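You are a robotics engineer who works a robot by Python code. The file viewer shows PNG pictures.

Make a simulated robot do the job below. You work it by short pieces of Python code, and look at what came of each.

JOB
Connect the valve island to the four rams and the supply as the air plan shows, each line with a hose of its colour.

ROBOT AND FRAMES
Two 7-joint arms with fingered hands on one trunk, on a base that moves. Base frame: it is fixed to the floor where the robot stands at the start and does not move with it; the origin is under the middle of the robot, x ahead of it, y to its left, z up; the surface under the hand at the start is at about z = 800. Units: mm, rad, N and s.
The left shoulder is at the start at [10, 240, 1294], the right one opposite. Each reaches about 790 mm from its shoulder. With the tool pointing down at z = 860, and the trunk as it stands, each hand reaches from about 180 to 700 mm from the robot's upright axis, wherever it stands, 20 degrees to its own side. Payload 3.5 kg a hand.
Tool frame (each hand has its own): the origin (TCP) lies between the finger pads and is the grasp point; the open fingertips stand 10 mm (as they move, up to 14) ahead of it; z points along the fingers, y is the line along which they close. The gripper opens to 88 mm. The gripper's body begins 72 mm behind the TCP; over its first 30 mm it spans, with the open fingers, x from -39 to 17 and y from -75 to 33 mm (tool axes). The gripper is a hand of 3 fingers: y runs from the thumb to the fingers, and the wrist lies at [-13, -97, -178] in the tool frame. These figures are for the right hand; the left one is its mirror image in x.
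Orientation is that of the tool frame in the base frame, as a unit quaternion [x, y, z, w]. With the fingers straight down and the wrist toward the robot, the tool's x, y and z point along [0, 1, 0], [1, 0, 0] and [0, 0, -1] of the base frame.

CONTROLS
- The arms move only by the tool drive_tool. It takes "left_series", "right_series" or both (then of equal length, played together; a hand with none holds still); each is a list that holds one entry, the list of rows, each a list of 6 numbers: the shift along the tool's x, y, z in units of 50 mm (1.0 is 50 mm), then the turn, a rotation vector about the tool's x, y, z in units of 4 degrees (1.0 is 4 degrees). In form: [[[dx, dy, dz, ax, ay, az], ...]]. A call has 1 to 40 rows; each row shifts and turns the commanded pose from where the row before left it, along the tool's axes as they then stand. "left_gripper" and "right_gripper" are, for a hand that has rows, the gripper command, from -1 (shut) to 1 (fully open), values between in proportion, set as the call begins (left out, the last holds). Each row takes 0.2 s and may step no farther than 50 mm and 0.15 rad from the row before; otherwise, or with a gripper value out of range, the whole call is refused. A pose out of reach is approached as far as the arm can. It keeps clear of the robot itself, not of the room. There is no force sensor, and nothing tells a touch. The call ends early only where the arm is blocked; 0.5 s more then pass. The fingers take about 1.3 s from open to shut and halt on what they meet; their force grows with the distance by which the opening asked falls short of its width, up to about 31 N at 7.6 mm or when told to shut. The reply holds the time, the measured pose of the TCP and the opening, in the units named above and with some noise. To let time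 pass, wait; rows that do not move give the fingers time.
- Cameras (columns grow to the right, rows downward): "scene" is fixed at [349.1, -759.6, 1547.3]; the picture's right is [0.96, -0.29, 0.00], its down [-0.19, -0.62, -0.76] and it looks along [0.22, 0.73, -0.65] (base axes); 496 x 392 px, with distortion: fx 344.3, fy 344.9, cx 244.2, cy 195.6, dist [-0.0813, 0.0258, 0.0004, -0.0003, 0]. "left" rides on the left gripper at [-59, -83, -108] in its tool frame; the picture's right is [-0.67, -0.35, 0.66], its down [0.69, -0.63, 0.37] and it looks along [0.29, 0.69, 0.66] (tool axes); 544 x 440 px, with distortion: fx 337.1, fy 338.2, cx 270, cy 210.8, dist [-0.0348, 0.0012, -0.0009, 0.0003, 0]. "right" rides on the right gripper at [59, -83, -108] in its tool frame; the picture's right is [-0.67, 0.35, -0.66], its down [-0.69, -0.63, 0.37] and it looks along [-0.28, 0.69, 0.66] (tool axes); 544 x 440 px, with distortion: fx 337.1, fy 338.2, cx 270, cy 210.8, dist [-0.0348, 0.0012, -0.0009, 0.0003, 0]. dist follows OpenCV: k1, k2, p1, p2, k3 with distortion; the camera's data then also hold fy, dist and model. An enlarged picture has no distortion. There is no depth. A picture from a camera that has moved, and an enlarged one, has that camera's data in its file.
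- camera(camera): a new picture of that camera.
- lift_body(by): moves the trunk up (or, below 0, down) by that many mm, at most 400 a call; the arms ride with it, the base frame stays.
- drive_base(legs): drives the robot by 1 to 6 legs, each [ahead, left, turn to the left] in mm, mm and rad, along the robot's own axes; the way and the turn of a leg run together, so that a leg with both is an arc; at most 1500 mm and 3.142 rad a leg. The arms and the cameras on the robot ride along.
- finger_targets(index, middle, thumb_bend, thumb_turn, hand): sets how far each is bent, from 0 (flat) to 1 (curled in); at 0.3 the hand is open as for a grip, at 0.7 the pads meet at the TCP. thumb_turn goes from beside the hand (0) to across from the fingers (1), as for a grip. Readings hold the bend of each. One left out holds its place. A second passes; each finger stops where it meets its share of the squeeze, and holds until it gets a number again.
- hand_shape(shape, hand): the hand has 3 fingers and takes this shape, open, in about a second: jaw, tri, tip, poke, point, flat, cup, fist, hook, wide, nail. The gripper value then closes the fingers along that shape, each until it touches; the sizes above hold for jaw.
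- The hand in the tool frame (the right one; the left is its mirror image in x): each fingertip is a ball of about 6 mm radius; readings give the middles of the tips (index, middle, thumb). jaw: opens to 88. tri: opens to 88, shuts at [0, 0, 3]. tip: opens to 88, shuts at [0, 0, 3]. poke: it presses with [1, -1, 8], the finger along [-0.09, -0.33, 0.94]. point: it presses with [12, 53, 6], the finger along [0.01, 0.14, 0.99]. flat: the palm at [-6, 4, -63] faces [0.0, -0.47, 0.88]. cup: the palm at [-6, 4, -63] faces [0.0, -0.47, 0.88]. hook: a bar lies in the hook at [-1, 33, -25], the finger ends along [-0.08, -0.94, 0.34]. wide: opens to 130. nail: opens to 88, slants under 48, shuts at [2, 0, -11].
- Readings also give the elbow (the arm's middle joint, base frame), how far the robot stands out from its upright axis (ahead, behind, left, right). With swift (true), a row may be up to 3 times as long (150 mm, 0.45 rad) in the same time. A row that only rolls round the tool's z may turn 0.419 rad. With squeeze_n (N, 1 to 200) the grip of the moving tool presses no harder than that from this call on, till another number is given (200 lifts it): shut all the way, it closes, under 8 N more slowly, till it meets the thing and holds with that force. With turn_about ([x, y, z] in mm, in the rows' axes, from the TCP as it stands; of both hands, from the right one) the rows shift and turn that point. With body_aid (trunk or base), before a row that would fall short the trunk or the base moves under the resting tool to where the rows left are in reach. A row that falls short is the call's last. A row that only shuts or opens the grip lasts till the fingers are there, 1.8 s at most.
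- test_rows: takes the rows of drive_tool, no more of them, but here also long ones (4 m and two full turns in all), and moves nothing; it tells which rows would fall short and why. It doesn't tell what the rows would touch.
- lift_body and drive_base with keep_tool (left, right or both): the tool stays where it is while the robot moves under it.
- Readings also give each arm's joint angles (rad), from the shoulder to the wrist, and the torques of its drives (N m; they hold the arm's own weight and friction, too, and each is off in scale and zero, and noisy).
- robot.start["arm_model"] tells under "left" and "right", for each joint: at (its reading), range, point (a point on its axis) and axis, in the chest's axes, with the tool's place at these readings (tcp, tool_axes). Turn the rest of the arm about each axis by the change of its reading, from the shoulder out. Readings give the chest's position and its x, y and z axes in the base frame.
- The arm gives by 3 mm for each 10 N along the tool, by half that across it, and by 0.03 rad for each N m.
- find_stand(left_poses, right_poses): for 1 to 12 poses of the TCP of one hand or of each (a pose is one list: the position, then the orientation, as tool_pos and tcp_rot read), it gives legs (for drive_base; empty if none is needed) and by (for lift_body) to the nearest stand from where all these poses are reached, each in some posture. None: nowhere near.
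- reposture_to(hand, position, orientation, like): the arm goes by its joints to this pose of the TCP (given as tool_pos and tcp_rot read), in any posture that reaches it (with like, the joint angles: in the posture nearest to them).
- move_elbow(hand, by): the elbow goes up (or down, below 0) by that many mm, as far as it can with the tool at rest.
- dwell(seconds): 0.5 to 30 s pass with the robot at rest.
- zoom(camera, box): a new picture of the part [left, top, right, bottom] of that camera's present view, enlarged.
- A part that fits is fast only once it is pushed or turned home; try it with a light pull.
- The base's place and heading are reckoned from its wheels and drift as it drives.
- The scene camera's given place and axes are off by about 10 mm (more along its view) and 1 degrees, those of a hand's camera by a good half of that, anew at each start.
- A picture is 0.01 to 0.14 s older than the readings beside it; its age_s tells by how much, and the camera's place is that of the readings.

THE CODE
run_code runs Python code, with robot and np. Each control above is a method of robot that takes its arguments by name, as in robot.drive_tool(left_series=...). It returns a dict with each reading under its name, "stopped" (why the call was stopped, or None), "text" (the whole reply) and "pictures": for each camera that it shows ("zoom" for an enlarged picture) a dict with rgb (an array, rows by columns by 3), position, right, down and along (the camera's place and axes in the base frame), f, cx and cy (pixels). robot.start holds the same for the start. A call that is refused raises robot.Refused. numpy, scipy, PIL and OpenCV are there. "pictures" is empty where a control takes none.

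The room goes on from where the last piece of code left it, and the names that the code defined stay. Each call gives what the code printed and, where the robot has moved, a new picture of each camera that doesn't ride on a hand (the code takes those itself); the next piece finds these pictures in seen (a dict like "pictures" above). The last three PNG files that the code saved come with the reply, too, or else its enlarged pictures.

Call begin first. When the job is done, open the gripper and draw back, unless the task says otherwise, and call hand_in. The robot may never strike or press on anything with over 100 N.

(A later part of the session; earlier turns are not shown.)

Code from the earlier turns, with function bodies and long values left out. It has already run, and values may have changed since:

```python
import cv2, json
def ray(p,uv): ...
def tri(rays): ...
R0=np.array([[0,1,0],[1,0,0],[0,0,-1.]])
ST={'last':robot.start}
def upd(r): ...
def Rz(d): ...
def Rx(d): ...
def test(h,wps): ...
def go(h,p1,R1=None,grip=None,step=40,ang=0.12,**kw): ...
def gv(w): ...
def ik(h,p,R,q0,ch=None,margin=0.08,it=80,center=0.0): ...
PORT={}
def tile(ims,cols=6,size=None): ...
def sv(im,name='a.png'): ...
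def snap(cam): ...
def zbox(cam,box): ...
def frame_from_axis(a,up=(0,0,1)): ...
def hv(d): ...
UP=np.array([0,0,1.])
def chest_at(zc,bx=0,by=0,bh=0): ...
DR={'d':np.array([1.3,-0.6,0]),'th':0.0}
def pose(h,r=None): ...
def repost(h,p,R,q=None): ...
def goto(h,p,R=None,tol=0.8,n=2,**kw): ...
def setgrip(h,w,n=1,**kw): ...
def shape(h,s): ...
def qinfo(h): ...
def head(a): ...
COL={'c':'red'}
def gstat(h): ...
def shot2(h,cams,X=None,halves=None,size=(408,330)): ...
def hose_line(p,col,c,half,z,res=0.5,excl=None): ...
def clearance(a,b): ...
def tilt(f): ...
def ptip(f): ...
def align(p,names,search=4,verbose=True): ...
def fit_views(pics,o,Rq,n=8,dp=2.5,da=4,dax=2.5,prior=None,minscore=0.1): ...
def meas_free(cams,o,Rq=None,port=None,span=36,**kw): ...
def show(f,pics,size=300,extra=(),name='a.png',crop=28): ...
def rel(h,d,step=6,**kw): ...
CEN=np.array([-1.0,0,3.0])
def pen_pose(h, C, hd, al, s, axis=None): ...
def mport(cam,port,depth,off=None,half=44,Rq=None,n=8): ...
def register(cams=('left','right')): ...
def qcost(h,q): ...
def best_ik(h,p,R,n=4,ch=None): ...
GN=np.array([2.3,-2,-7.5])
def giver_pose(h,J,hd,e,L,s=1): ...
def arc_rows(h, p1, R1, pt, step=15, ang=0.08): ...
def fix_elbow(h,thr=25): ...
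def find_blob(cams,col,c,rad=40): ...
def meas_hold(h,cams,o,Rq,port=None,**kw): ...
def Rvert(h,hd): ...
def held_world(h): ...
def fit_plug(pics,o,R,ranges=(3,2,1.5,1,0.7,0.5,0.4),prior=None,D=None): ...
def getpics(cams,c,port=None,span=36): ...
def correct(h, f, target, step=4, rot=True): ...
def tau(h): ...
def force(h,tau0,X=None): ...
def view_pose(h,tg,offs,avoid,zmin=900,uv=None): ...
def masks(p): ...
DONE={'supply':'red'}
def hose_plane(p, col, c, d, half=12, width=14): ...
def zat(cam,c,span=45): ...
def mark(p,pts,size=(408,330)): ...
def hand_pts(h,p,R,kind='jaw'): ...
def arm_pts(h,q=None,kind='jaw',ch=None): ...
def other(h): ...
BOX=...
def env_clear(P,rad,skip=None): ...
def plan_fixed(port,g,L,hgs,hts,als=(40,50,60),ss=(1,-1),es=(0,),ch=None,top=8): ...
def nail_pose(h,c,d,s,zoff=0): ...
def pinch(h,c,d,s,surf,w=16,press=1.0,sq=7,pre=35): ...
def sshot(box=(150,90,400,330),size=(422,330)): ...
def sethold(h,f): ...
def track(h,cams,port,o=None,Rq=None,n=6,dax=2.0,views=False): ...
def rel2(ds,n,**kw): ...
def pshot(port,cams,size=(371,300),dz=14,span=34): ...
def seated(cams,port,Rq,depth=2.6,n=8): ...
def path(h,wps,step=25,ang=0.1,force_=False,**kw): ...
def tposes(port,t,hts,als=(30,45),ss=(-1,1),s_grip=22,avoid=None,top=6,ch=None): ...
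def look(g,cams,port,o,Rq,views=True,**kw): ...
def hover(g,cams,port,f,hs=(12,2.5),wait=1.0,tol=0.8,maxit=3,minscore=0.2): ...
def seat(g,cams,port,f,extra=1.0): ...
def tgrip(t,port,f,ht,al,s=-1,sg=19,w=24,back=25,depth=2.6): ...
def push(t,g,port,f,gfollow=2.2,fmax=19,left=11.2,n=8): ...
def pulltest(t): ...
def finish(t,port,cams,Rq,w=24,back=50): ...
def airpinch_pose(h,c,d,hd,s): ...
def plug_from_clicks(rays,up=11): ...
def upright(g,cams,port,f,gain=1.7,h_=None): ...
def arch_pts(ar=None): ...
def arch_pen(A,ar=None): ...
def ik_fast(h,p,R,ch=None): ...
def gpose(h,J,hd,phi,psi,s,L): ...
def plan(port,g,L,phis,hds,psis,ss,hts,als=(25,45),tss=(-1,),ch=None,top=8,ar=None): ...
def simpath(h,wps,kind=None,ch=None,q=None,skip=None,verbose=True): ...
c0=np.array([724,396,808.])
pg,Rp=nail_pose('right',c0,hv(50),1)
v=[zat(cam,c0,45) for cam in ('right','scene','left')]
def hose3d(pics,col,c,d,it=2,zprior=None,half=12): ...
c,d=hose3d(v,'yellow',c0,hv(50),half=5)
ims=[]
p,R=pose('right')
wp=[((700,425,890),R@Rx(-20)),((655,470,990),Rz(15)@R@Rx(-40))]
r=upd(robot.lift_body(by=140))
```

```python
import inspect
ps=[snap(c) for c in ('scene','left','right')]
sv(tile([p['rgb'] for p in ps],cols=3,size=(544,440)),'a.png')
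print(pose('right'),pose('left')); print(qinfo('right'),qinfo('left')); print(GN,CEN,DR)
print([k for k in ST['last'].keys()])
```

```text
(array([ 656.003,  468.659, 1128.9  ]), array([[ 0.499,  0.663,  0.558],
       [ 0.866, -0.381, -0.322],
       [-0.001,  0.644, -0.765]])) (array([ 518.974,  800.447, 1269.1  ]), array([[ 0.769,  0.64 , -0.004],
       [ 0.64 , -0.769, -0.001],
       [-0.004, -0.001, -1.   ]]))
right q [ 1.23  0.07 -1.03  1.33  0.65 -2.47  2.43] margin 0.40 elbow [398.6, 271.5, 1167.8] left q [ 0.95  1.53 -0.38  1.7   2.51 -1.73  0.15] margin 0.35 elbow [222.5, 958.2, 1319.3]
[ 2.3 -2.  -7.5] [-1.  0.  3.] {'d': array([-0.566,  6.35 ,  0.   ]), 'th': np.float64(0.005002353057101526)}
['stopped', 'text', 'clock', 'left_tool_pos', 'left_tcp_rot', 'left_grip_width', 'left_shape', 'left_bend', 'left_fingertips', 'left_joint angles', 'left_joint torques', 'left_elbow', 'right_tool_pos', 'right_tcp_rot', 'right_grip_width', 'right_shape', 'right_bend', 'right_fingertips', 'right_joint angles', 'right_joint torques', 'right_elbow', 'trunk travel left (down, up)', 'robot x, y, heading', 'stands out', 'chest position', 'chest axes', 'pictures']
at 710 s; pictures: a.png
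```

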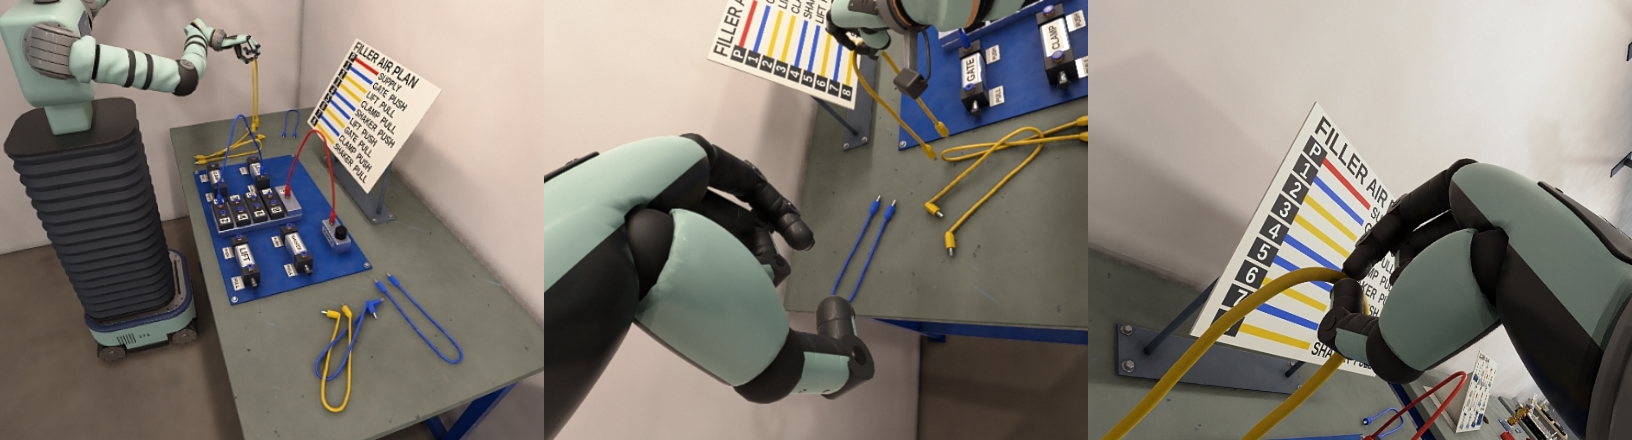

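```python
print(ST['last']['chest position'],ST['last']['robot x, y, heading'],ST['last']['trunk travel left (down, up)'])
pR,RR=pose('right')
for by in (190,260):
    ch=chest_at(1272,86,by)
    print('base',by)
    print(tposes('gate_pull','left',(-150,-130,-110,-90,-70),als=(40,),ss=(-1,),ch=ch))
    for rz in (-60,-40,-20,0,20):
        R=Rz(rz)@RR; d=R[:,0]; p=np.array([605,340,1140.])-d*22
        b=best_ik('right',p,R,ch=ch)
        if b:
            A=arm_pts('right',b[1],'nail',ch); print(rz,'hose head %.0f'%head(d),round(b[0],2),b[1].round(2),b[2].round(),'arch',np.round(arch_pen(A)))
        else: print(rz,None)
```

```text
[69.1, 440.0, 1271.8] [85.8, 437.8, 0.01] [-347.0, 107.0]
base 190
[(-130, 40, -1, 0.16, 33, None), (-110, 40, -1, 0.14, 33, None), (-90, 40, -1, 0.21, 33, None), (-70, 40, -1, 0.24, 33, None)]
-60 None
-40 None
-20 None
0 hose head 60 1.46 [ 1.34 -0.32 -0.97  0.97  0.59 -2.53  2.5 ] [ 351.  128. 1185.] arch [  0. 124.]
20 hose head 80 0.55 [ 1.34 -0.02 -1.17  1.4   0.64 -2.25  2.3 ] [ 395.   53. 1189.] arch [  0. 105.]
base 260
[(-130, 40, -1, 0.19, 33, None), (-110, 40, -1, 0.18, 33, None), (-90, 40, -1, 0.25, 33, None), (-70, 40, -1, 0.23, 33, None)]
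-60 None
-40 None
-20 None
0 hose head 60 1.06 [ 0.96 -0.28 -0.74  1.36 -0.03 -2.36  2.01] [ 327.  157. 1103.] arch [  0. 108.]
20 hose head 80 0.39 [ 1.21  0.17 -1.12  1.69  0.63 -2.32  2.27] [ 402.   55. 1165.] arch [ 0. 89.]
at 710 s; pictures: none, as the robot has not moved
```

```python
for by in (120,190):
    ch=chest_at(1272,86,by); print('base',by)
    r=plan('p6','left',75,phis=(90,),hds=(50,65,80,95,110,125,140),psis=(0,),ss=(-1,1),hts=(60,80,100,120,140),als=(25,45),ch=ch,top=6)
```

```text
base 120
0.43 G (90, 95, 0, -1) q0.25 env45 arch0/15 T (120, 45, -1) q0.18 env17 arch0/41 gap 29
0.45 G (90, 110, 0, -1) q0.20 env33 arch4/3 T (120, 45, -1) q0.18 env17 arch0/41 gap 35
0.47 G (90, 110, 0, -1) q0.20 env33 arch4/3 T (140, 45, -1) q0.19 env19 arch0/35 gap 26
0.5 G (90, 95, 0, -1) q0.25 env45 arch0/15 T (100, 45, -1) q0.26 env18 arch0/54 gap 37
0.51 G (90, 95, 0, -1) q0.25 env45 arch0/15 T (60, 45, -1) q0.26 env23 arch0/22 gap 25
0.53 G (90, 95, 0, -1) q0.25 env45 arch0/15 T (80, 45, -1) q0.29 env23 arch0/51 gap 33
base 190
0.42 G (90, 95, 0, -1) q0.29 env45 arch0/15 T (120, 45, -1) q0.13 env17 arch0/41 gap 29
0.46 G (90, 110, 0, -1) q0.25 env33 arch4/3 T (120, 45, -1) q0.13 env17 arch0/41 gap 35
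0.48 G (90, 110, 0, -1) q0.25 env33 arch4/3 T (140, 45, -1) q0.16 env19 arch0/35 gap 26
0.49 G (90, 95, 0, -1) q0.29 env45 arch0/15 T (100, 45, -1) q0.20 env18 arch0/54 gap 37
0.52 G (90, 110, 0, -1) q0.25 env33 arch4/3 T (100, 45, -1) q0.20 env18 arch0/54 gap 35
0.54 G (90, 95, 0, -1) q0.29 env45 arch0/15 T (60, 45, -1) q0.25 env23 arch0/22 gap 25
at 710 s; pictures: none, as the robot has not moved
```

```python
print(BOX)
pR,RR=pose('right'); R1=Rz(18)@RR
w=[(np.array([pR[0],pR[1],1195.]),RR),(np.array([601,320,1190.]),R1)]
simpath('right',w); print(test('right',w).split('\n')[0])
for by in (438,350,270,190):
    b=best_ik('right',w[1][0],R1,ch=chest_at(1272,86,by)); print(by,None if b is None else (round(b[0],2),b[1].round(2),b[2].round()))
```

```text
[(459, 501, -146, -10, 846), (599, 641, -141, -5, 846), (447, 489, 214, 350, 846), (587, 629, 218, 354, 846), (425, 680, 45, 165, 850), (718, 758, -105, -15, 846), (724, 754, -86, -56, 872), (400, 790, -185, 395, 805), (360, 1100, -560, 760, 800)]
right [env,arch,arm,sign,|q6|] [[270, 117, 163, 248, 250], [220, 68, 193, 263, 229]] q [ 1.06  0.73 -0.91  2.2   0.79 -2.29  2.15] elbow [ 381.   72. 1186.]
every row is in reach
438 (np.float64(0.38), array([ 0.78,  0.36, -0.57,  2.15,  0.37, -2.13,  1.57]), array([ 342.,  137., 1080.]))
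350 (np.float64(0.4), array([ 0.89,  0.14, -0.69,  1.96,  0.27, -2.21,  1.66]), array([ 359.,  124., 1090.]))
270 (np.float64(0.5), array([ 1.3 ,  0.19, -1.05,  1.72,  0.82, -2.48,  2.33]), array([ 413.,   68., 1195.]))
190 (np.float64(0.61), array([ 1.45, -0.03, -1.1 ,  1.39,  0.79, -2.37,  2.34]), array([ 401.,   63., 1222.]))
at 710 s; pictures: scene
```

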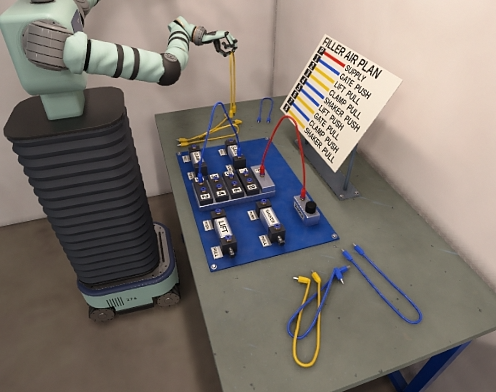

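```python
path('right',w,step=20); print(qinfo('right'),gstat('right'))
r=upd(robot.drive_base(legs=[[0,-220,0]],keep_tool='right')); print(r['stopped'],r['robot x, y, heading'],r['chest position'])
print(pose('right')[0],pose('left')[0]); print(qinfo('right'),qinfo('left'))
ps=[snap(c) for c in ('left','right')]
sv(tile([p['rgb'] for p in ps],cols=2,size=(544,440)),'a.png')
```

```text
right q [ 1.05  0.73 -0.89  2.21  0.8  -2.31  2.15] margin 0.30 elbow [378.5, 66.1, 1181.3] w 0.0 tips [[2.6, 4.8, -8.6], [-7.3, -2.0, -50.1], [2.4, -9.3, -11.2]] gap -1.3
None [86.7, 223.6, 0.01] [71.3, 224.3, 1271.8]
[ 597.515  323.954 1189.2  ] [ 520.593  583.047 1270.1  ]
right q [ 1.3   0.04 -1.01  1.59  0.72 -2.47  2.28] margin 0.39 elbow [404.0, 67.4, 1188.7] left q [ 0.95  1.53 -0.38  1.7   2.51 -1.73  0.15] margin 0.35 elbow [223.7, 741.8, 1317.7]
at 719 s; pictures: scene, a.png
```

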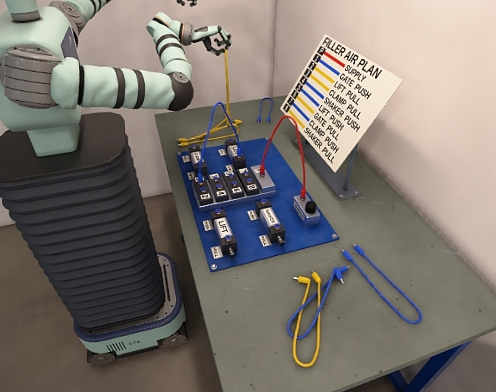

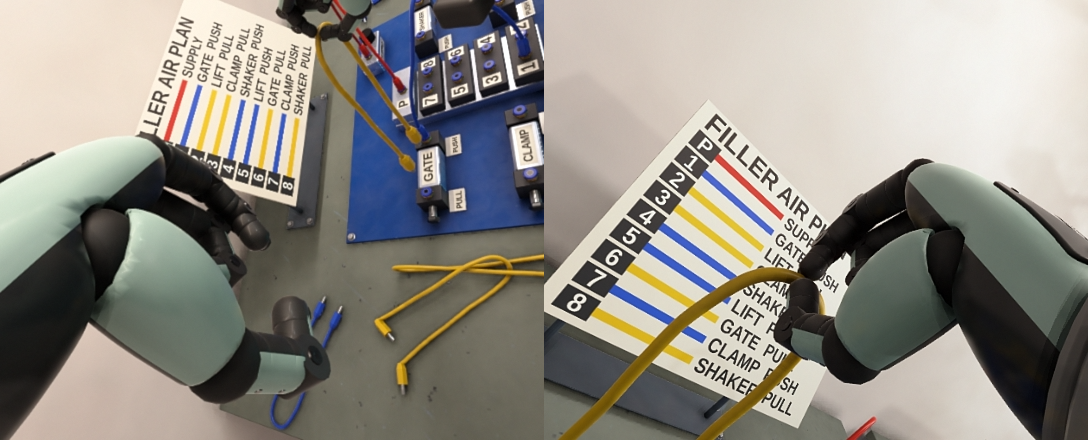

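```python
register(('left',))
port='gate_pull'; ht,al=-110,40
p,R=pen_pose('left',PORT[port]+[0,0,33],ht,al,-1); pre=p-hv(ht)*70+[0,0,25]
print(pre,R.round(2)); b=best_ik('left',pre,R); print(b)
wl=[(np.array([600,520,1100.]),R),(pre,R)]
simpath('left',wl,kind='jaw'); print(test('left',wl).split('\n')[0])
sv(tile([snap('left')['rgb']],cols=1),'a.png')
```

```text
left 9 [-0.6  4.5]; drift {'d': array([0.024, 1.829, 0.   ]), 'th': np.float64(-0.0427552145666282)} rms 0.22
[629.662 407.257 919.899] [[ 0.26  0.94 -0.22]
 [ 0.72 -0.34 -0.6 ]
 [-0.64 -0.   -0.77]]
(np.float64(0.1159146210455095), array([ 0.569,  0.483, -0.213,  1.163,  1.703, -1.299,  0.223]), array([ 294.964,  582.292, 1057.742]))
left [env,arch,arm,sign,|q6|] [[290, 304, 131, 266, 125], [89, 163, 110, 133, 97]] q [ 0.68  0.72 -0.66  1.17  2.   -0.97  0.13] elbow [ 308.  629. 1104.]
every row is in reach
at 719 s; pictures: scene, a.png
```

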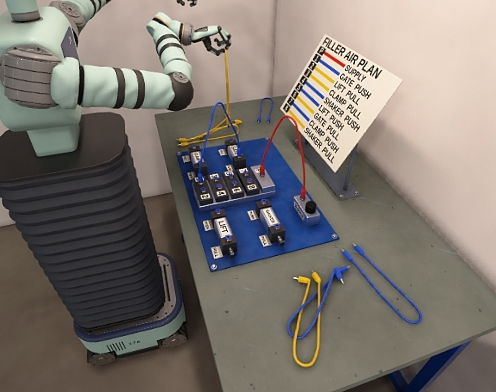

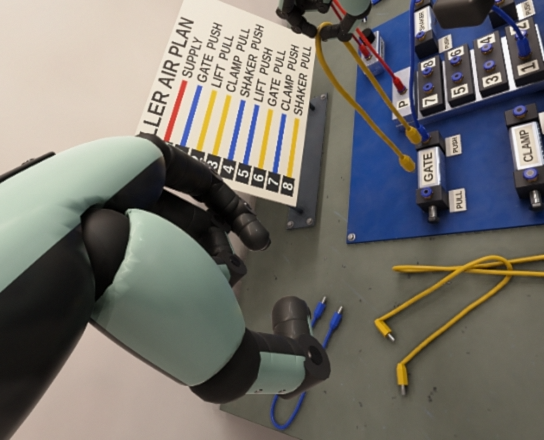

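```python
pl0=snap('left')
r0=[ray(pl0,(407,163)),ray(pl0,(413,137))]
shape('left','jaw')
pre2=pre-hv(ht)*25
path('left',[wl[0],(pre2,R)],step=30,grip=gv(24)); print(qinfo('left'))
pl=snap('left'); zs=zat('scene',[600,330,930],70)
sv(tile([pl['rgb'],zs['rgb']],cols=2,size=(544,440)),'a.png')
```

```text
left q [ 0.7   0.71 -0.62  1.07  2.06 -1.04  0.06] margin 0.80 elbow [310.0, 626.4, 1111.2]
at 723 s; pictures: scene, a.png
```

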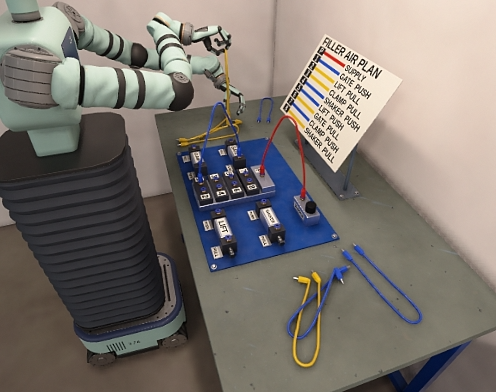

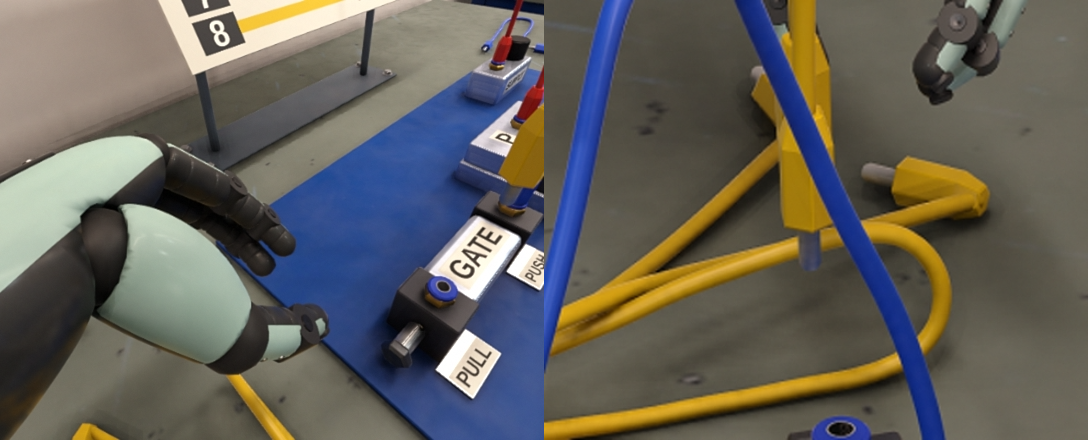

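```python
print(tri([r0[0],ray(pl,(528,160))])); print(tri([r0[1],ray(zs,(805-544,190) if False else (np.array([805-544,190])*np.array(zs['rgb'].shape[1::-1])/[544,440]))]))
```

```text
(array([599.29 , 338.776, 954.076]), [np.float64(0.4537084807751156), np.float64(0.4537084807747741)])
(array([589.71 , 299.061, 956.487]), [np.float64(1.211629495701391), np.float64(1.2116294957012457)])
at 723 s; pictures: none, as the robot has not moved
```

```python
rel('right',[5,1,-42],step=8); upd(robot.dwell(seconds=1.5))
cams=('left','scene'); COL['c']='yellow'
f,pics=meas_free(cams,np.array([604,340,901.]),port=port,dp=4)
show(f,pics)
```

```text
left aligned [-0.8  1.2 -1.1]; scene aligned [-0.1  0.2  0.3]; 
 shoulder [602.4 343.5 904.6] tilt [-0.2  0. ] score [0.36 0.19] shift 0.0 tip-port [-2.9  3.1 31.8]
at 727 s; pictures: scene, a.png
```

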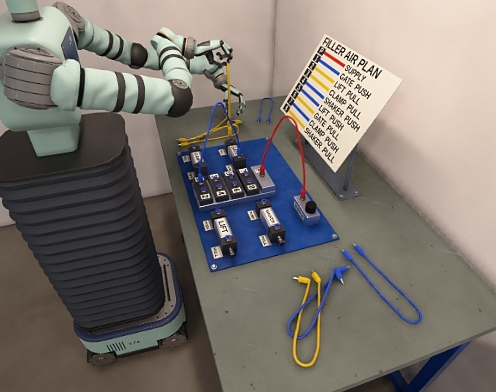

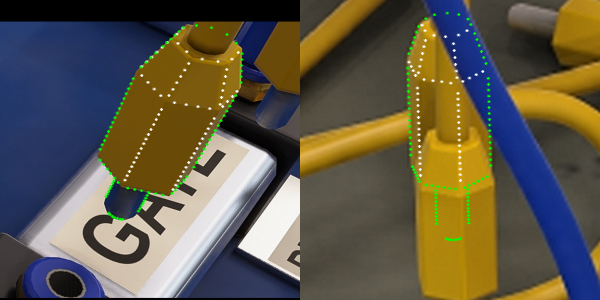

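```python
def spin(h,c,deg,dp=(0,0,0),step=8):
    p,R=pose(h); c=np.array([c[0],c[1],p[2]]); w=[]
    n=int(max(1,np.ceil(abs(deg)/8)))
    for i in range(1,n+1): M=Rz(deg*i/n); w.append((c+M@(p-c)+np.array(dp)*i/n,M@R))
    return w
w=spin('right',f[0],24,(2.5,-3,-6)); simpath('right',w)
path('right',w,step=6,ang=0.05); upd(robot.dwell(seconds=2))
f,pics=meas_free(cams,f[0]+[2.5,-3,-6],port=port,dp=3)
show(f,pics)
```

```text
right [env,arch,arm,sign,|q6|] [[237, 95, 135, 271, 218], [248, 99, 146, 266, 197], [245, 101, 157, 262, 174]] q [ 1.38  0.38 -1.31  1.77  0.56 -1.74  2.1 ] elbow [ 429.  -19. 1228.]
left aligned [-0.8  1.2 -1.1]; scene aligned [0.  0.1 0.2]; 
 shoulder [605.2 342.  897.8] tilt [-0.2  0. ] score [0.32 0.31] shift 0.0 tip-port [-0.2  1.7 25. ]
at 731 s; pictures: scene, a.png
```

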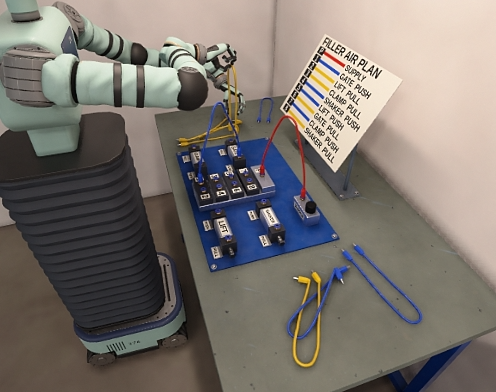

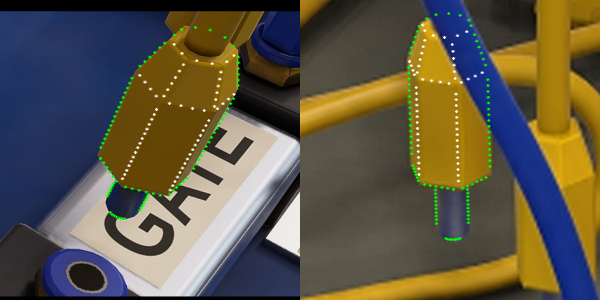

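```python
f,pics,ok=hover('right',cams,port,f); print(ok)
if ok: f,pics=seat('right',cams,port,f)
show(f,pics)
```

```text
left aligned [-0.8  1.2 -1.1]; scene aligned [0.  0.1 0.2]; tip-port [ 0.8  0.4 12.5] tilt [-0.  -0.4] score [0.34 0.39] shift 0.0
tip-port [ 0.  -0.   2.2] tilt [ 0.  -0.1] score [0.34 0.42] shift 0.0
True
tip-port [ 0.1  0.2 -2. ] tilt [ 3.1 -7. ] score [0.35 0.45] shift 0.0
at 738 s; pictures: scene, a.png
```

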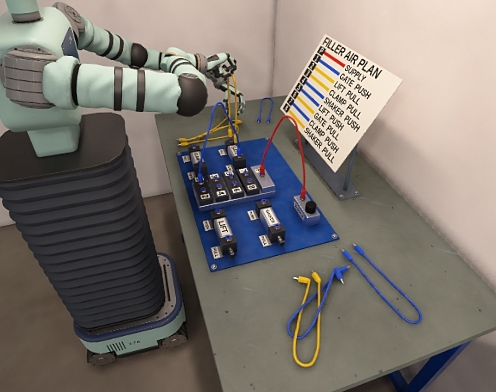

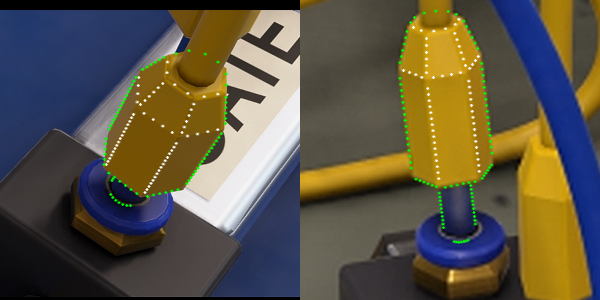

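```python
tgrip('left',port,f,ht,al,s=-1,sg=21)
f,pics=seated(cams,port,f[1]); show(f,pics)
```

```text
tips [[16.8, -9.9, 4.3], [20.6, -0.7, -4.4], [-16.8, 6.0, 1.3]]
w 9.1 tips [[-2.5, 10.0, 2.7], [8.2, 11.3, 2.7], [0.6, -9.5, 2.0]] gap 8.1
tip-port [ 0.4 -0.7 -2.4] tilt [ 0.4 -7.3] score [0.14 0.33]
at 745 s; pictures: scene, a.png
```

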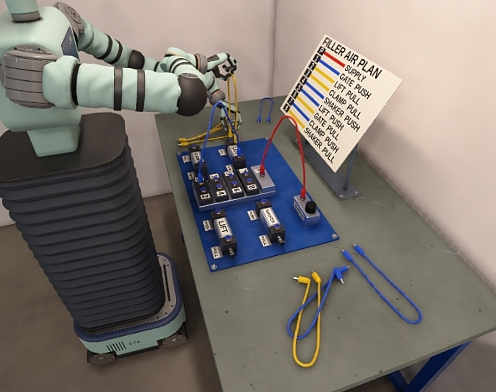

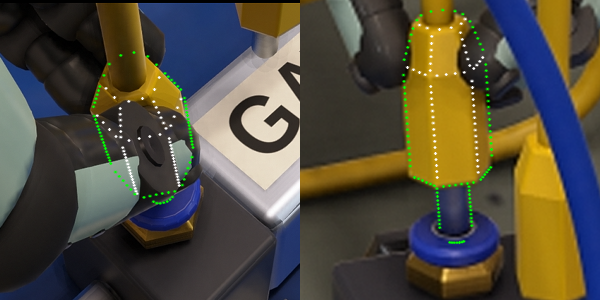

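```python
push('left','right',port,f)
f2,pics=seated(cams,port,frame_from_axis((0,0,-1),f[1][:,1]),depth=13.8); show(f2,pics)
```

```text
-3.3 mm 3.5 N; -5.9 mm 6.9 N; -9.0 mm 9.5 N; -12.6 mm 8.2 N; -14.8 mm 15.6 N; -18.7 mm 17.2 N; -21.3 mm 16.6 N; w 10.2 tips [[-5.1, 9.4, 3.3], [9.1, 10.1, 3.3], [-2.8, -10.3, 2.0]] gap 8.1
tip-port [  0.   -1.1 -13.4] tilt [0.1 0.7] score [0.21 0.27]
at 754 s; pictures: scene, a.png
```

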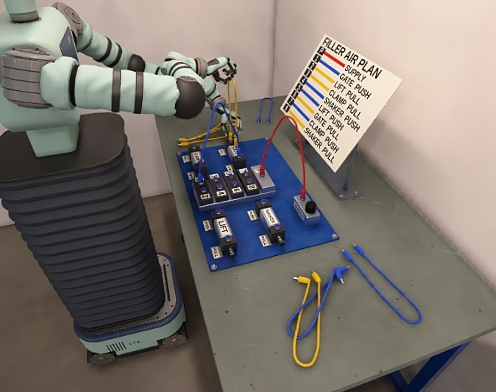

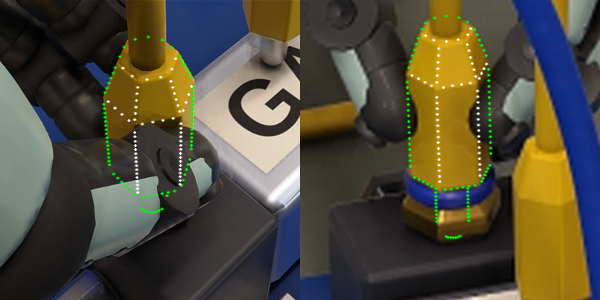

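```python
Fp=pulltest('left')
f2,pics=finish('left',port,cams,f[1]); show(f2,pics)
print(pose('right')[0],gstat('right'))
```

```text
pull -11.2 N, moved 4.9
tip-port [  0.2  -0.3 -11.7] tilt [-0.3  1.7] score [0.47 0.34]
[ 615.383  315.281 1099.   ] w 0.0 tips [[3.4, 4.1, -9.3], [-7.3, -2.0, -50.1], [2.4, -9.3, -11.2]] gap -1.6
at 760 s; pictures: scene, a.png
```

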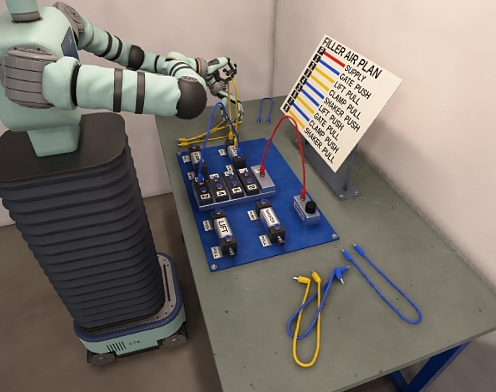

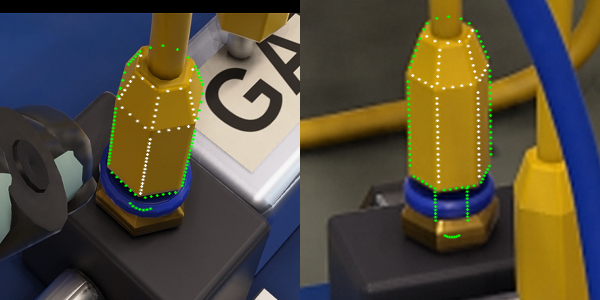

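```python
tgrip('left',port,None,ht,al,s=-1,sg=21,depth=11.7,back=20)
Rq=frame_from_axis((0,0,-1),f[1][:,1])
t0=tau('left'); z0=pose('left')[0]; ST['t0']=t0
fs,pics=seated(cams,port,Rq,depth=12)
for k in range(6):
    rel('left',[0,0,-2.5],step=2.5); F=force('left',t0); print('%.1f mm %.1f N'%((pose('left')[0]-z0)[2],F[2]),end=' ')
    fs,pics=seated(cams,port,Rq,depth=13,n=4)
    if F[2]>17: break
show(fs,pics)
```

```text
tips [[15.5, -11.3, 3.2], [20.1, -0.2, -6.5], [-16.2, 5.4, 2.4]]
w 10.2 tips [[-6.0, 8.9, 3.6], [9.1, 10.0, 3.2], [0.1, -10.3, 1.7]] gap 7.8
tip-port [  0.3  -0.8 -11.5] tilt [0.9 1. ] score [0.16 0.27]
0.0 mm 5.7 N tip-port [  0.5   0.4 -12.2] tilt [-0.2  0.6] score [0.09 0.26]
-1.8 mm 9.4 N tip-port [  0.2   0.7 -13.2] tilt [-0.1  1.8] score [0.1  0.26]
-3.3 mm 10.6 N tip-port [  0.2  -0.1 -13.5] tilt [-0.4  2.7] score [0.19 0.27]
-3.8 mm 14.7 N tip-port [  0.3  -0.1 -13.6] tilt [-0.9  1.7] score [0.17 0.25]
-4.0 mm 18.7 N tip-port [  0.5  -0.1 -13.8] tilt [-0.4  1.4] score [0.16 0.27]
at 770 s; pictures: scene, a.png
```

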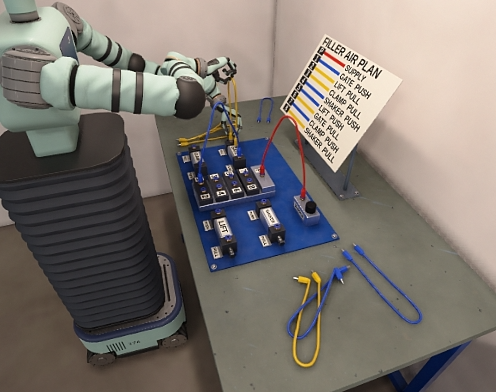

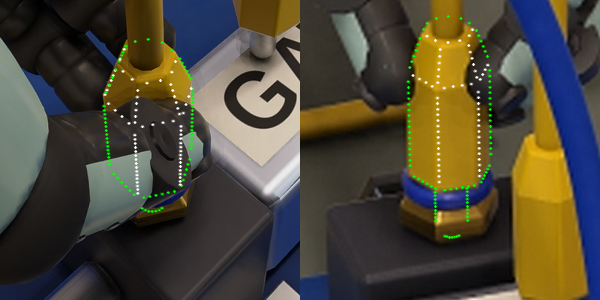

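```python
rel('left',[0,0,6],step=3); print(force('left',t0)[2].round(1))
for k in range(6):
    rel('left',[0,0,2.5],step=2.5); F=force('left',t0); print('%.1f mm %.1f N'%((pose('left')[0]-z0)[2],F[2]),end=' ')
    fs,pics=seated(cams,port,Rq,depth=13,n=4)
    if F[2]<-10.5 or (ptip(fs)-PORT[port])[2]>-12.5: break
show(fs,pics)
```

```text
7.5
-3.7 mm 2.5 N tip-port [  0.6  -0.5 -13.3] tilt [-0.1  1.3] score [0.12 0.26]
-3.0 mm -1.4 N tip-port [  0.4  -0.6 -13.4] tilt [0.4 1.3] score [0.16 0.28]
-1.9 mm -3.4 N tip-port [ -0.   -1.3 -13. ] tilt [-0.   0.3] score [0.1  0.28]
2.4 mm -3.8 N tip-port [  0.1  -0.2 -14. ] tilt [0.9 1. ] score [0.1  0.28]
4.4 mm -3.7 N tip-port [  0.2   0.2 -14.5] tilt [0.7 0.1] score [0.01 0.29]
6.0 mm -4.2 N tip-port [  0.3  -0.9 -13.4] tilt [0.9 0.8] score [0.08 0.3 ]
at 774 s; pictures: scene, a.png
```

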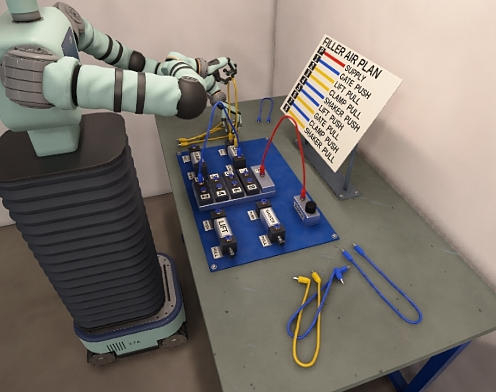

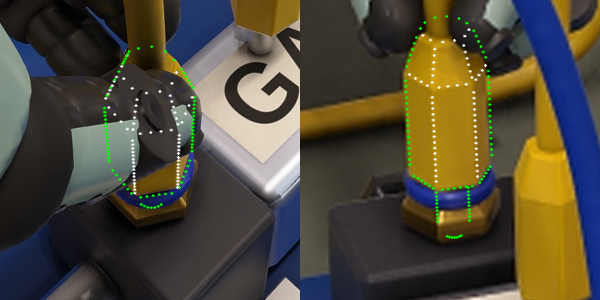

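```python
setgrip('left',24,n=3)
C=PORT[port]+[0,0,13]; p,R=pen_pose('left',C,ht,al,-1); goto('left',p,R,step=5); setgrip('left',6,n=3,squeeze_n=20); print(gstat('left'))
t0=tau('left'); z0=pose('left')[0]; ST['t0']=t0
fs,pics=seated(cams,port,Rq,depth=13.8,n=4)
for k in range(7):
    rel('left',[0,0,2.],step=2.5); F=force('left',t0); print('%.1f mm %.1f N'%((pose('left')[0]-z0)[2],F[2]),end=' ')
    fs,pics=seated(cams,port,Rq,depth=13,n=4)
    if F[2]<-12 or (ptip(fs)-PORT[port])[2]>-12.: break
show(fs,pics)
```

```text
w 10.3 tips [[-2.8, 10.9, 2.5], [9.0, 10.5, 3.2], [1.0, -9.3, 1.7]] gap 8.0
tip-port [  0.5  -0.6 -13.1] tilt [-0.   0.7] score [0.12 0.28]
1.4 mm -1.7 N tip-port [  0.4  -0.8 -13. ] tilt [-0.5  0.7] score [0.14 0.29]
1.9 mm -8.6 N tip-port [  0.5  -0.9 -12.9] tilt [0.2 0. ] score [0.19 0.3 ]
4.2 mm -10.2 N tip-port [  0.4  -0.6 -12.4] tilt [-0.8 -0.2] score [0.21 0.31]
8.0 mm -2.1 N tip-port [ -0.1  -0.4 -11. ] tilt [-1.2  1.7] score [0.13 0.25]
at 782 s; pictures: scene, a.png
```

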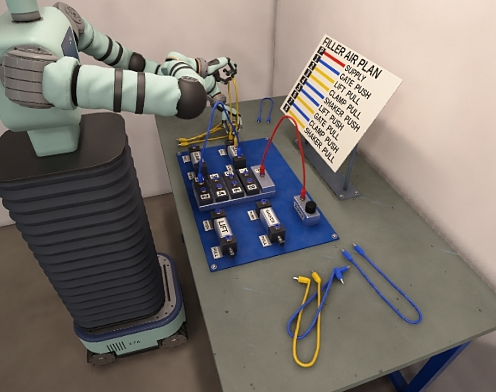

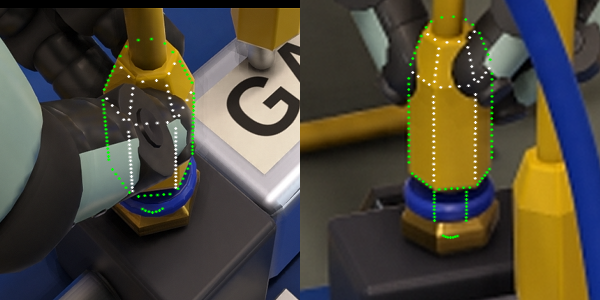

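```python
setgrip('left',24,n=3)
C=PORT[port]+[0,0,2.8+24]; p,R=pen_pose('left',C,ht,al,-1); goto('left',p,R,step=5); setgrip('left',0,n=3,squeeze_n=28); print(gstat('left'))
t0=tau('left'); z0=pose('left')[0]; ST['t0']=t0
fs,pics=seated(cams,port,Rq,depth=11,n=4)
for k in range(10):
    rel('left',[0,0,-2.5],step=2.5); F=force('left',t0); print('%.1f mm %.1f N'%((pose('left')[0]-z0)[2],F[2]),end=' ')
    fs,pics=seated(cams,port,Rq,depth=13.3,n=4)
    if F[2]>27 or (pose('left')[0]-z0)[2]<-14: break
print(gstat('left')); show(fs,pics)
```

```text
w 5.0 tips [[-4.9, 4.8, 3.1], [10.6, 10.8, 3.2], [2.0, -7.2, 0.9]] gap 3.0
tip-port [ -0.5  -0.  -11.2] tilt [-2.3 -0.7] score [0.04 0.24]
0.1 mm 6.3 N tip-port [ -0.4   0.3 -11.5] tilt [-2.8  1.6] score [0.07 0.22]
-1.4 mm 9.4 N tip-port [ -0.5   0.5 -12.9] tilt [-4.2 -0.5] score [0.07 0.2 ]
-2.7 mm 10.4 N tip-port [ -0.6  -1.  -12.9] tilt [-3.8 -0.3] score [0.11 0.21]
-2.9 mm 14.9 N tip-port [ -0.6  -1.2 -13.2] tilt [-4.1 -1.1] score [0.11 0.2 ]
-3.3 mm 19.5 N tip-port [ -0.5  -0.3 -14.3] tilt [-4.1 -2.4] score [0.06 0.19]
-5.3 mm 22.9 N tip-port [ -0.4  -0.3 -14. ] tilt [-3.8 -0.7] score [0.06 0.18]
-5.8 mm 27.4 N tip-port [ -0.2  -0.  -14.2] tilt [-3.6 -1. ] score [0.08 0.19]
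w 3.9 tips [[-4.9, 4.8, 3.1], [12.1, 9.5, 3.2], [-1.4, -8.3, 0.8]] gap 3.5
at 792 s; pictures: scene, a.png
```

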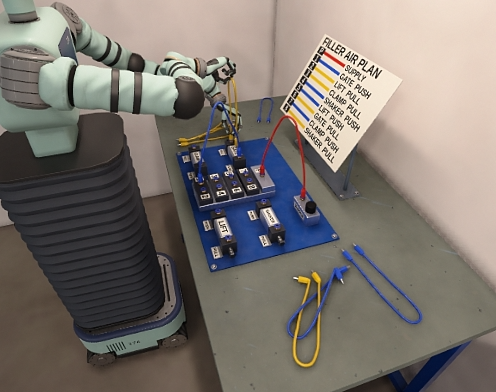

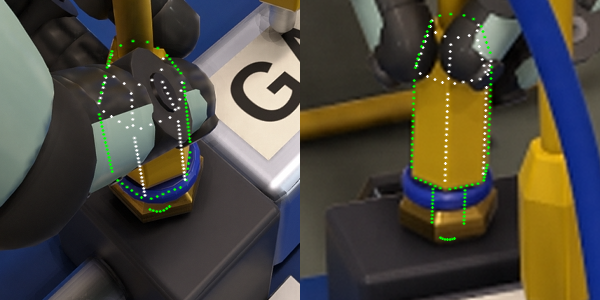

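```python
rel('left',[0,0,13],step=3); setgrip('left',24,n=3)
C=PORT[port]+[0,0,12]; p,R=pen_pose('left',C,ht,al,-1); goto('left',p,R,step=5)
fs,pics=seated(cams,port,Rq,depth=13.8,n=6)
setgrip('left',6,n=3,squeeze_n=20); print(gstat('left'))
t0=tau('left'); z0=pose('left')[0]; ST['t0']=t0
fs,pics=seated(cams,port,Rq,depth=13.8,n=4)
for k in range(7):
    rel('left',[0,0,2.],step=2.5); F=force('left',t0); print('%.1f mm %.1f N'%((pose('left')[0]-z0)[2],F[2]),end=' ')
    fs,pics=seated(cams,port,Rq,depth=13,n=4)
    if F[2]<-13 or (ptip(fs)-PORT[port])[2]>-12.: break
show(fs,pics)
```

```text
tip-port [  0.5   0.1 -13.9] tilt [-1.1 -0.2] score [0.35 0.32]
w 8.0 tips [[-5.1, 10.2, 3.9], [9.3, 9.3, 2.5], [0.1, -10.6, 1.9]] gap 8.4
tip-port [  0.8   0.2 -13.8] tilt [ 1.1 -0.2] score [0.21 0.31]
2.1 mm -2.2 N tip-port [  0.4  -0.3 -13.7] tilt [ 0.9 -0.2] score [0.21 0.32]
2.6 mm -6.2 N tip-port [  0.3  -0.3 -13.9] tilt [ 1.8 -0.4] score [0.2  0.33]
4.2 mm -9.6 N tip-port [  0.5  -0.9 -13. ] tilt [1.3 0.3] score [0.19 0.32]
5.2 mm -9.5 N tip-port [  0.3  -0.3 -13.5] tilt [1.7 1.3] score [0.13 0.3 ]
10.2 mm -2.7 N tip-port [  0.3  -0.2 -13.5] tilt [2.1 1.1] score [0.13 0.29]
11.3 mm -3.3 N tip-port [  0.5  -0.  -13.4] tilt [1.6 1.5] score [0.11 0.3 ]
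13.5 mm -4.8 N tip-port [  0.9   0.1 -13.4] tilt [1.7 1. ] score [0.11 0.3 ]
at 803 s; pictures: scene, a.png
```

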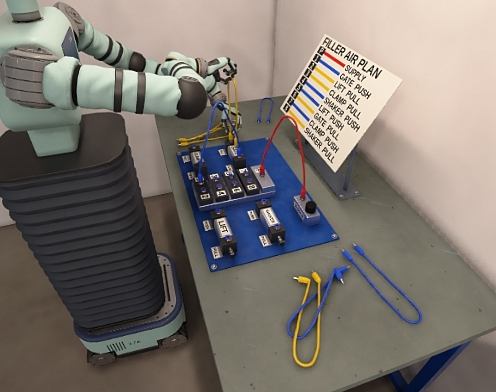

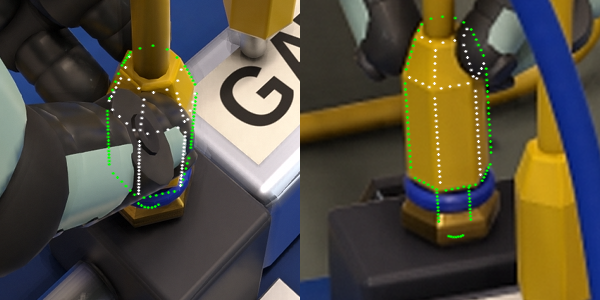

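```python
setgrip('left',24,n=3)
C=PORT[port]+[0,0,9]; p,R=pen_pose('left',C,ht,al,-1); goto('left',p,R,step=5)
setgrip('left',0,n=3,squeeze_n=31); print(gstat('left'))
t0=tau('left'); z0=pose('left')[0]; ST['t0']=t0
fs,pics=seated(cams,port,Rq,depth=13.8,n=4)
for k in range(4):
    rel('left',[0,0,4. if k<2 else 2.5],step=4); F=force('left',t0); print('%.1f mm %.1f N'%((pose('left')[0]-z0)[2],F[2]),end=' ')
    fs,pics=seated(cams,port,Rq,depth=13,n=4)
    if F[2]<-13 or (ptip(fs)-PORT[port])[2]>-12.: break
print(gstat('left')); show(fs,pics)
```

```text
w 6.7 tips [[-4.9, 11.0, 4.1], [12.8, 9.5, 3.3], [1.4, -6.7, 0.6]] gap 4.9
tip-port [  0.4   0.  -13. ] tilt [-2.9  0.6] score [0.24 0.28]
-0.2 mm -6.5 N tip-port [ -0.4  -1.  -13.1] tilt [-3.1 -1.4] score [0.02 0.3 ]
4.8 mm -12.1 N tip-port [  0.5  -0.6 -10.7] tilt [ 0.3 -1.4] score [0.16 0.31]
w 5.8 tips [[-4.1, 10.0, 3.1], [12.9, 9.2, 3.5], [5.1, -5.7, 1.2]] gap 3.3
at 810 s; pictures: scene, a.png
```

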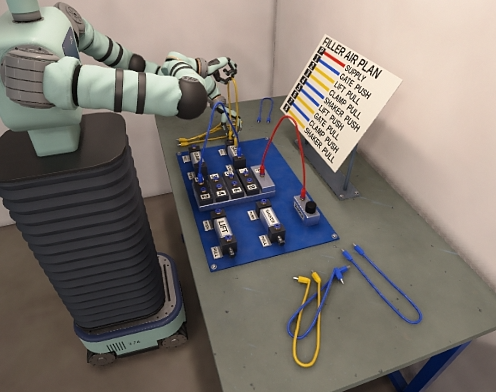

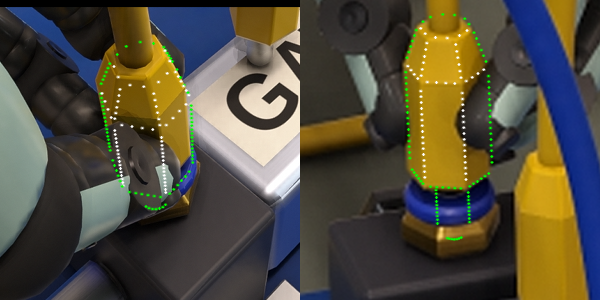

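```python
rel('left',[0,0,-5],step=3); setgrip('left',24,n=3)
C=PORT[port]+[0,0,3+22]; p,R=pen_pose('left',C,ht,al,-1); goto('left',p,R,step=5); setgrip('left',6,n=3,squeeze_n=20); print(gstat('left'))
t0=tau('left'); z0=pose('left')[0]; ST['t0']=t0
for k in range(8):
    rel('left',[0,0,-3],step=3); F=force('left',t0); print('%.1f mm %.1f N'%((pose('left')[0]-z0)[2],F[2]),end='; ')
    if F[2]>19 or (pose('left')[0]-z0)[2]<-12: break
def letgo(t,port,cams,Rq,w=24,back=50):
    F=force(t,ST['t0'])[2]; rel(t,[0,0,max(F-5,0)*0.5],step=2.5); setgrip(t,w,n=3); p,R=pose(t); go(t,p-R[:,2]*back+[0,0,5],step=12)
    return seated(cams,port,frame_from_axis((0,0,-1),Rq[:,1]),depth=13.8)
fs,pics=letgo('left',port,cams,fs[1]); show(fs,pics)
```

```text
w 11.2 tips [[-6.0, 9.4, 3.3], [10.1, 11.9, 3.0], [-0.2, -10.1, 1.5]] gap 8.8
-0.6 mm 7.8 N; -1.4 mm 10.1 N; -3.1 mm 12.6 N; -5.9 mm 14.8 N; -7.6 mm 17.3 N; -9.7 mm 18.4 N; -12.5 mm 19.1 N; tip-port [  0.4  -0.5 -13.9] tilt [-0.8 -1.7] score [0.4  0.36]
at 825 s; pictures: scene, a.png
```

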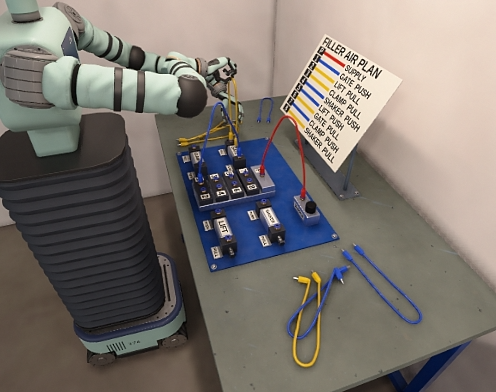

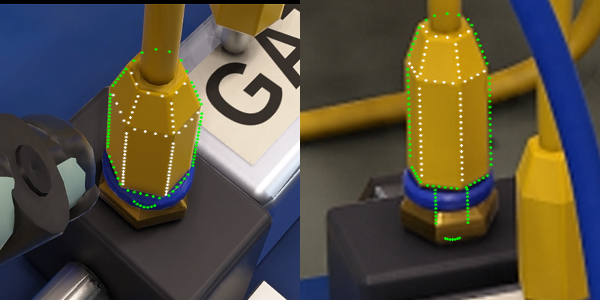

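```python
DONE[port]='yellow'
print(qinfo('left'),qinfo('right')); pR,RR=pose('right'); print(pR,head(RR[:,0]))
wr=[(pR+[0,0,12],RR),(np.array([560,300,1100.]),Rz(-20)@RR),(np.array([540,295,1092.]),Rz(-35)@RR)]
simpath('right',wr)
J=PORT['p6']+[0,0,44+25]
for hd in (95,105):
    pg,Rg=gpose('left',J,hd,90,0,-1,75); print(pg.round(),Rg.round(2)); print(ik_fast('left',pg,Rg))
    p1=np.array([528,265,955.]); wl=[(np.array([640,470,960.]),pose('left')[1]),(np.array([540,430,990.]),Rg),(p1-Rg[:,2]*60,Rg),(p1,Rg),(np.array([545,200,pg[2]]),Rg),(pg,Rg)]
    simpath('left',wl,kind='nail')
```

```text
left q [ 0.67  0.71 -0.72  1.28  1.87 -0.87  0.25] margin 0.99 elbow [304.2, 622.1, 1094.4] right q [ 1.34  0.38 -1.39  1.75  0.48 -1.7   2.16] margin 0.76 elbow [424.8, -22.2, 1211.3]
[ 615.783  315.48  1100.3  ] 101.69831158273118
right [env,arch,arm,sign,|q6|] [[201, 78, 99, 248, 171], [199, 88, 96, 272, 210], [162, 90, 93, 303, 263]] q [ 0.93 -0.11 -1.08  1.59  0.54 -2.78  2.52] elbow [ 345.   82. 1088.]
[ 556.   77. 1003.] [[-0.    1.    0.09]
 [ 0.    0.09 -1.  ]
 [-1.    0.   -0.  ]]
(np.float64(0.30875083877690934), array([ 1.292,  0.289, -1.936,  1.427, -0.608, -1.108, -1.945]))
left [env,arch,arm,sign,|q6|] [[70, 162, 111, 137, 93], [127, 216, 143, 169, 75], [61, 116, 105, 241, 55], [51, 60, 81, 240, 41], [58, 0, 40, 230, 1], [81, -13, 40, 219, 9]] q [ 0.55  0.18 -0.94  1.42  1.98  0.2   0.  ] elbow [ 280.  480. 1018.]
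[ 558.   78. 1003.] [[-0.    0.97  0.26]
 [ 0.    0.26 -0.97]
 [-1.    0.   -0.  ]]
(np.float64(0.287179832369998), array([ 1.221,  0.26 , -1.853,  1.466, -0.405, -1.263, -2.111]))
left [env,arch,arm,sign,|q6|] [[70, 162, 111, 137, 93], [127, 216, 140, 170, 51], [73, 124, 106, 255, 34], [49, 66, 85, 248, 20], [57, 5, 44, 238, 3], [70, -7, 43, 226, 37]] q [ 0.48  0.11 -0.93  1.46  1.98  0.42 -0.21] elbow [ 259.  463. 1006.]
at 825 s; pictures: none, as the robot has not moved
```

```python
pg,Rg=gpose('left',J,97,90,0,-1,75)
pl_,Rl_=pose('left')
path('left',[(np.array([630,470,980.]),Rl_),(np.array([580,520,1050.]),Rl_)],step=25)
shape('left','nail')
ps_=np.array([520,470,1020.]); q0=ik('left',ps_,Rg,np.array([1.29,0.4,-1.94,1.6,-0.6,-1.2,-1.95])); print(q0)
simpath('left',[(np.array([528,330,960.]),Rg),(np.array([528,265,960.]),Rg),(np.array([545,200,985]),Rg),(pg-[0,0,10],Rg)],kind='nail',q=q0[0])
repost('left',ps_,Rg,q0[0]); print(qinfo('left'),pose('left')[0])
wr=[(pR+[0,0,11],RR),(np.array([580,305,1106.]),Rz(-10)@RR),(np.array([545,295,1094.]),Rz(-22)@RR)]
path('right',wr,step=8,ang=0.05); upd(robot.dwell(seconds=1))
ims=[]; sshot((160,60,330,220),(467,440)); ims.append(snap('left')['rgb']); sv(tile(ims,cols=2,size=(544,440)))
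```

```text
(array([ 1.255,  1.231, -2.265,  1.721, -1.35 , -1.344, -1.224]), True)
left [env,arch,arm,sign,|q6|] [[65, 120, 102, 242, 129], [55, 61, 77, 242, 125], [57, 7, 57, 228, 119], [68, -6, 9, 218, 111]] q [ 1.24  0.28 -1.9   1.4  -0.61 -1.11 -1.99] elbow [ 404.  462. 1162.]
left q [ 1.24  1.23 -2.24  1.72 -1.36 -1.33 -1.24] margin 0.32 elbow [301.9, 702.8, 1272.8] [ 519.999  471.052 1019.8  ]
at 839 s; pictures: scene, a.png
```

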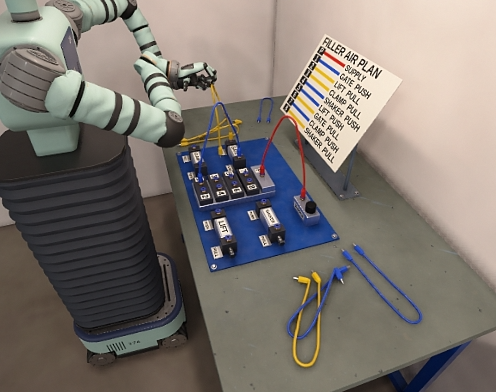

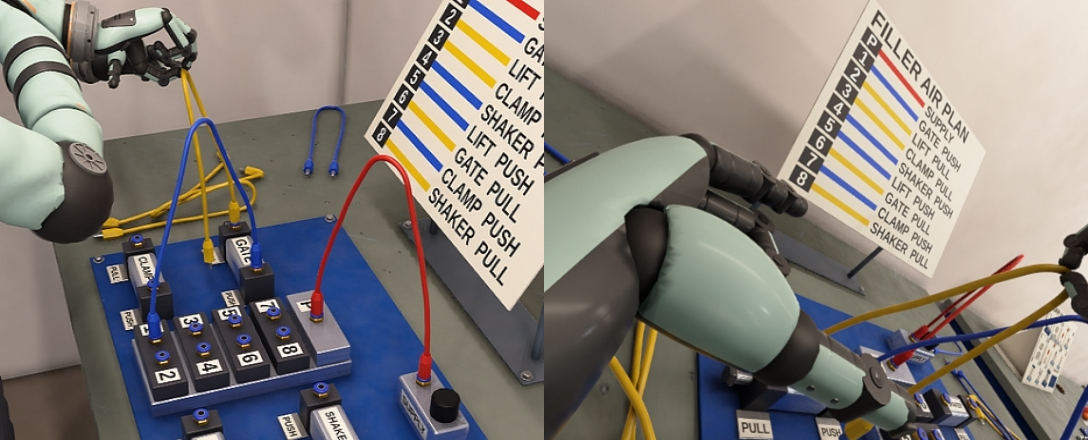

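```python
zs=zbox('scene',(160,60,330,220)); sc=np.array(zs['rgb'].shape[1::-1])/[544,440]; pl=snap('left')
Xp,e=tri([ray(zs,np.array([208,250])*sc),ray(pl,(311,427))]); print(Xp,e)
c0=Xp+[-3,3,90]
pp=[zat(c,c0,50) for c in ('left','scene')]
c,d=hose3d(pp,'yellow',c0,-UP)
sv(tile([mark(p,[c,c+d*20,c-d*20]) for p in pp],cols=2))
```

```text
[550.389 266.09  867.088] [np.float64(0.6565551403746138), np.float64(0.6565551403745726)]
hose at [546.  268.6 957.1] head 19.9 pitch -87.9 views [13] sv 0.00
at 843 s; pictures: a.png
```

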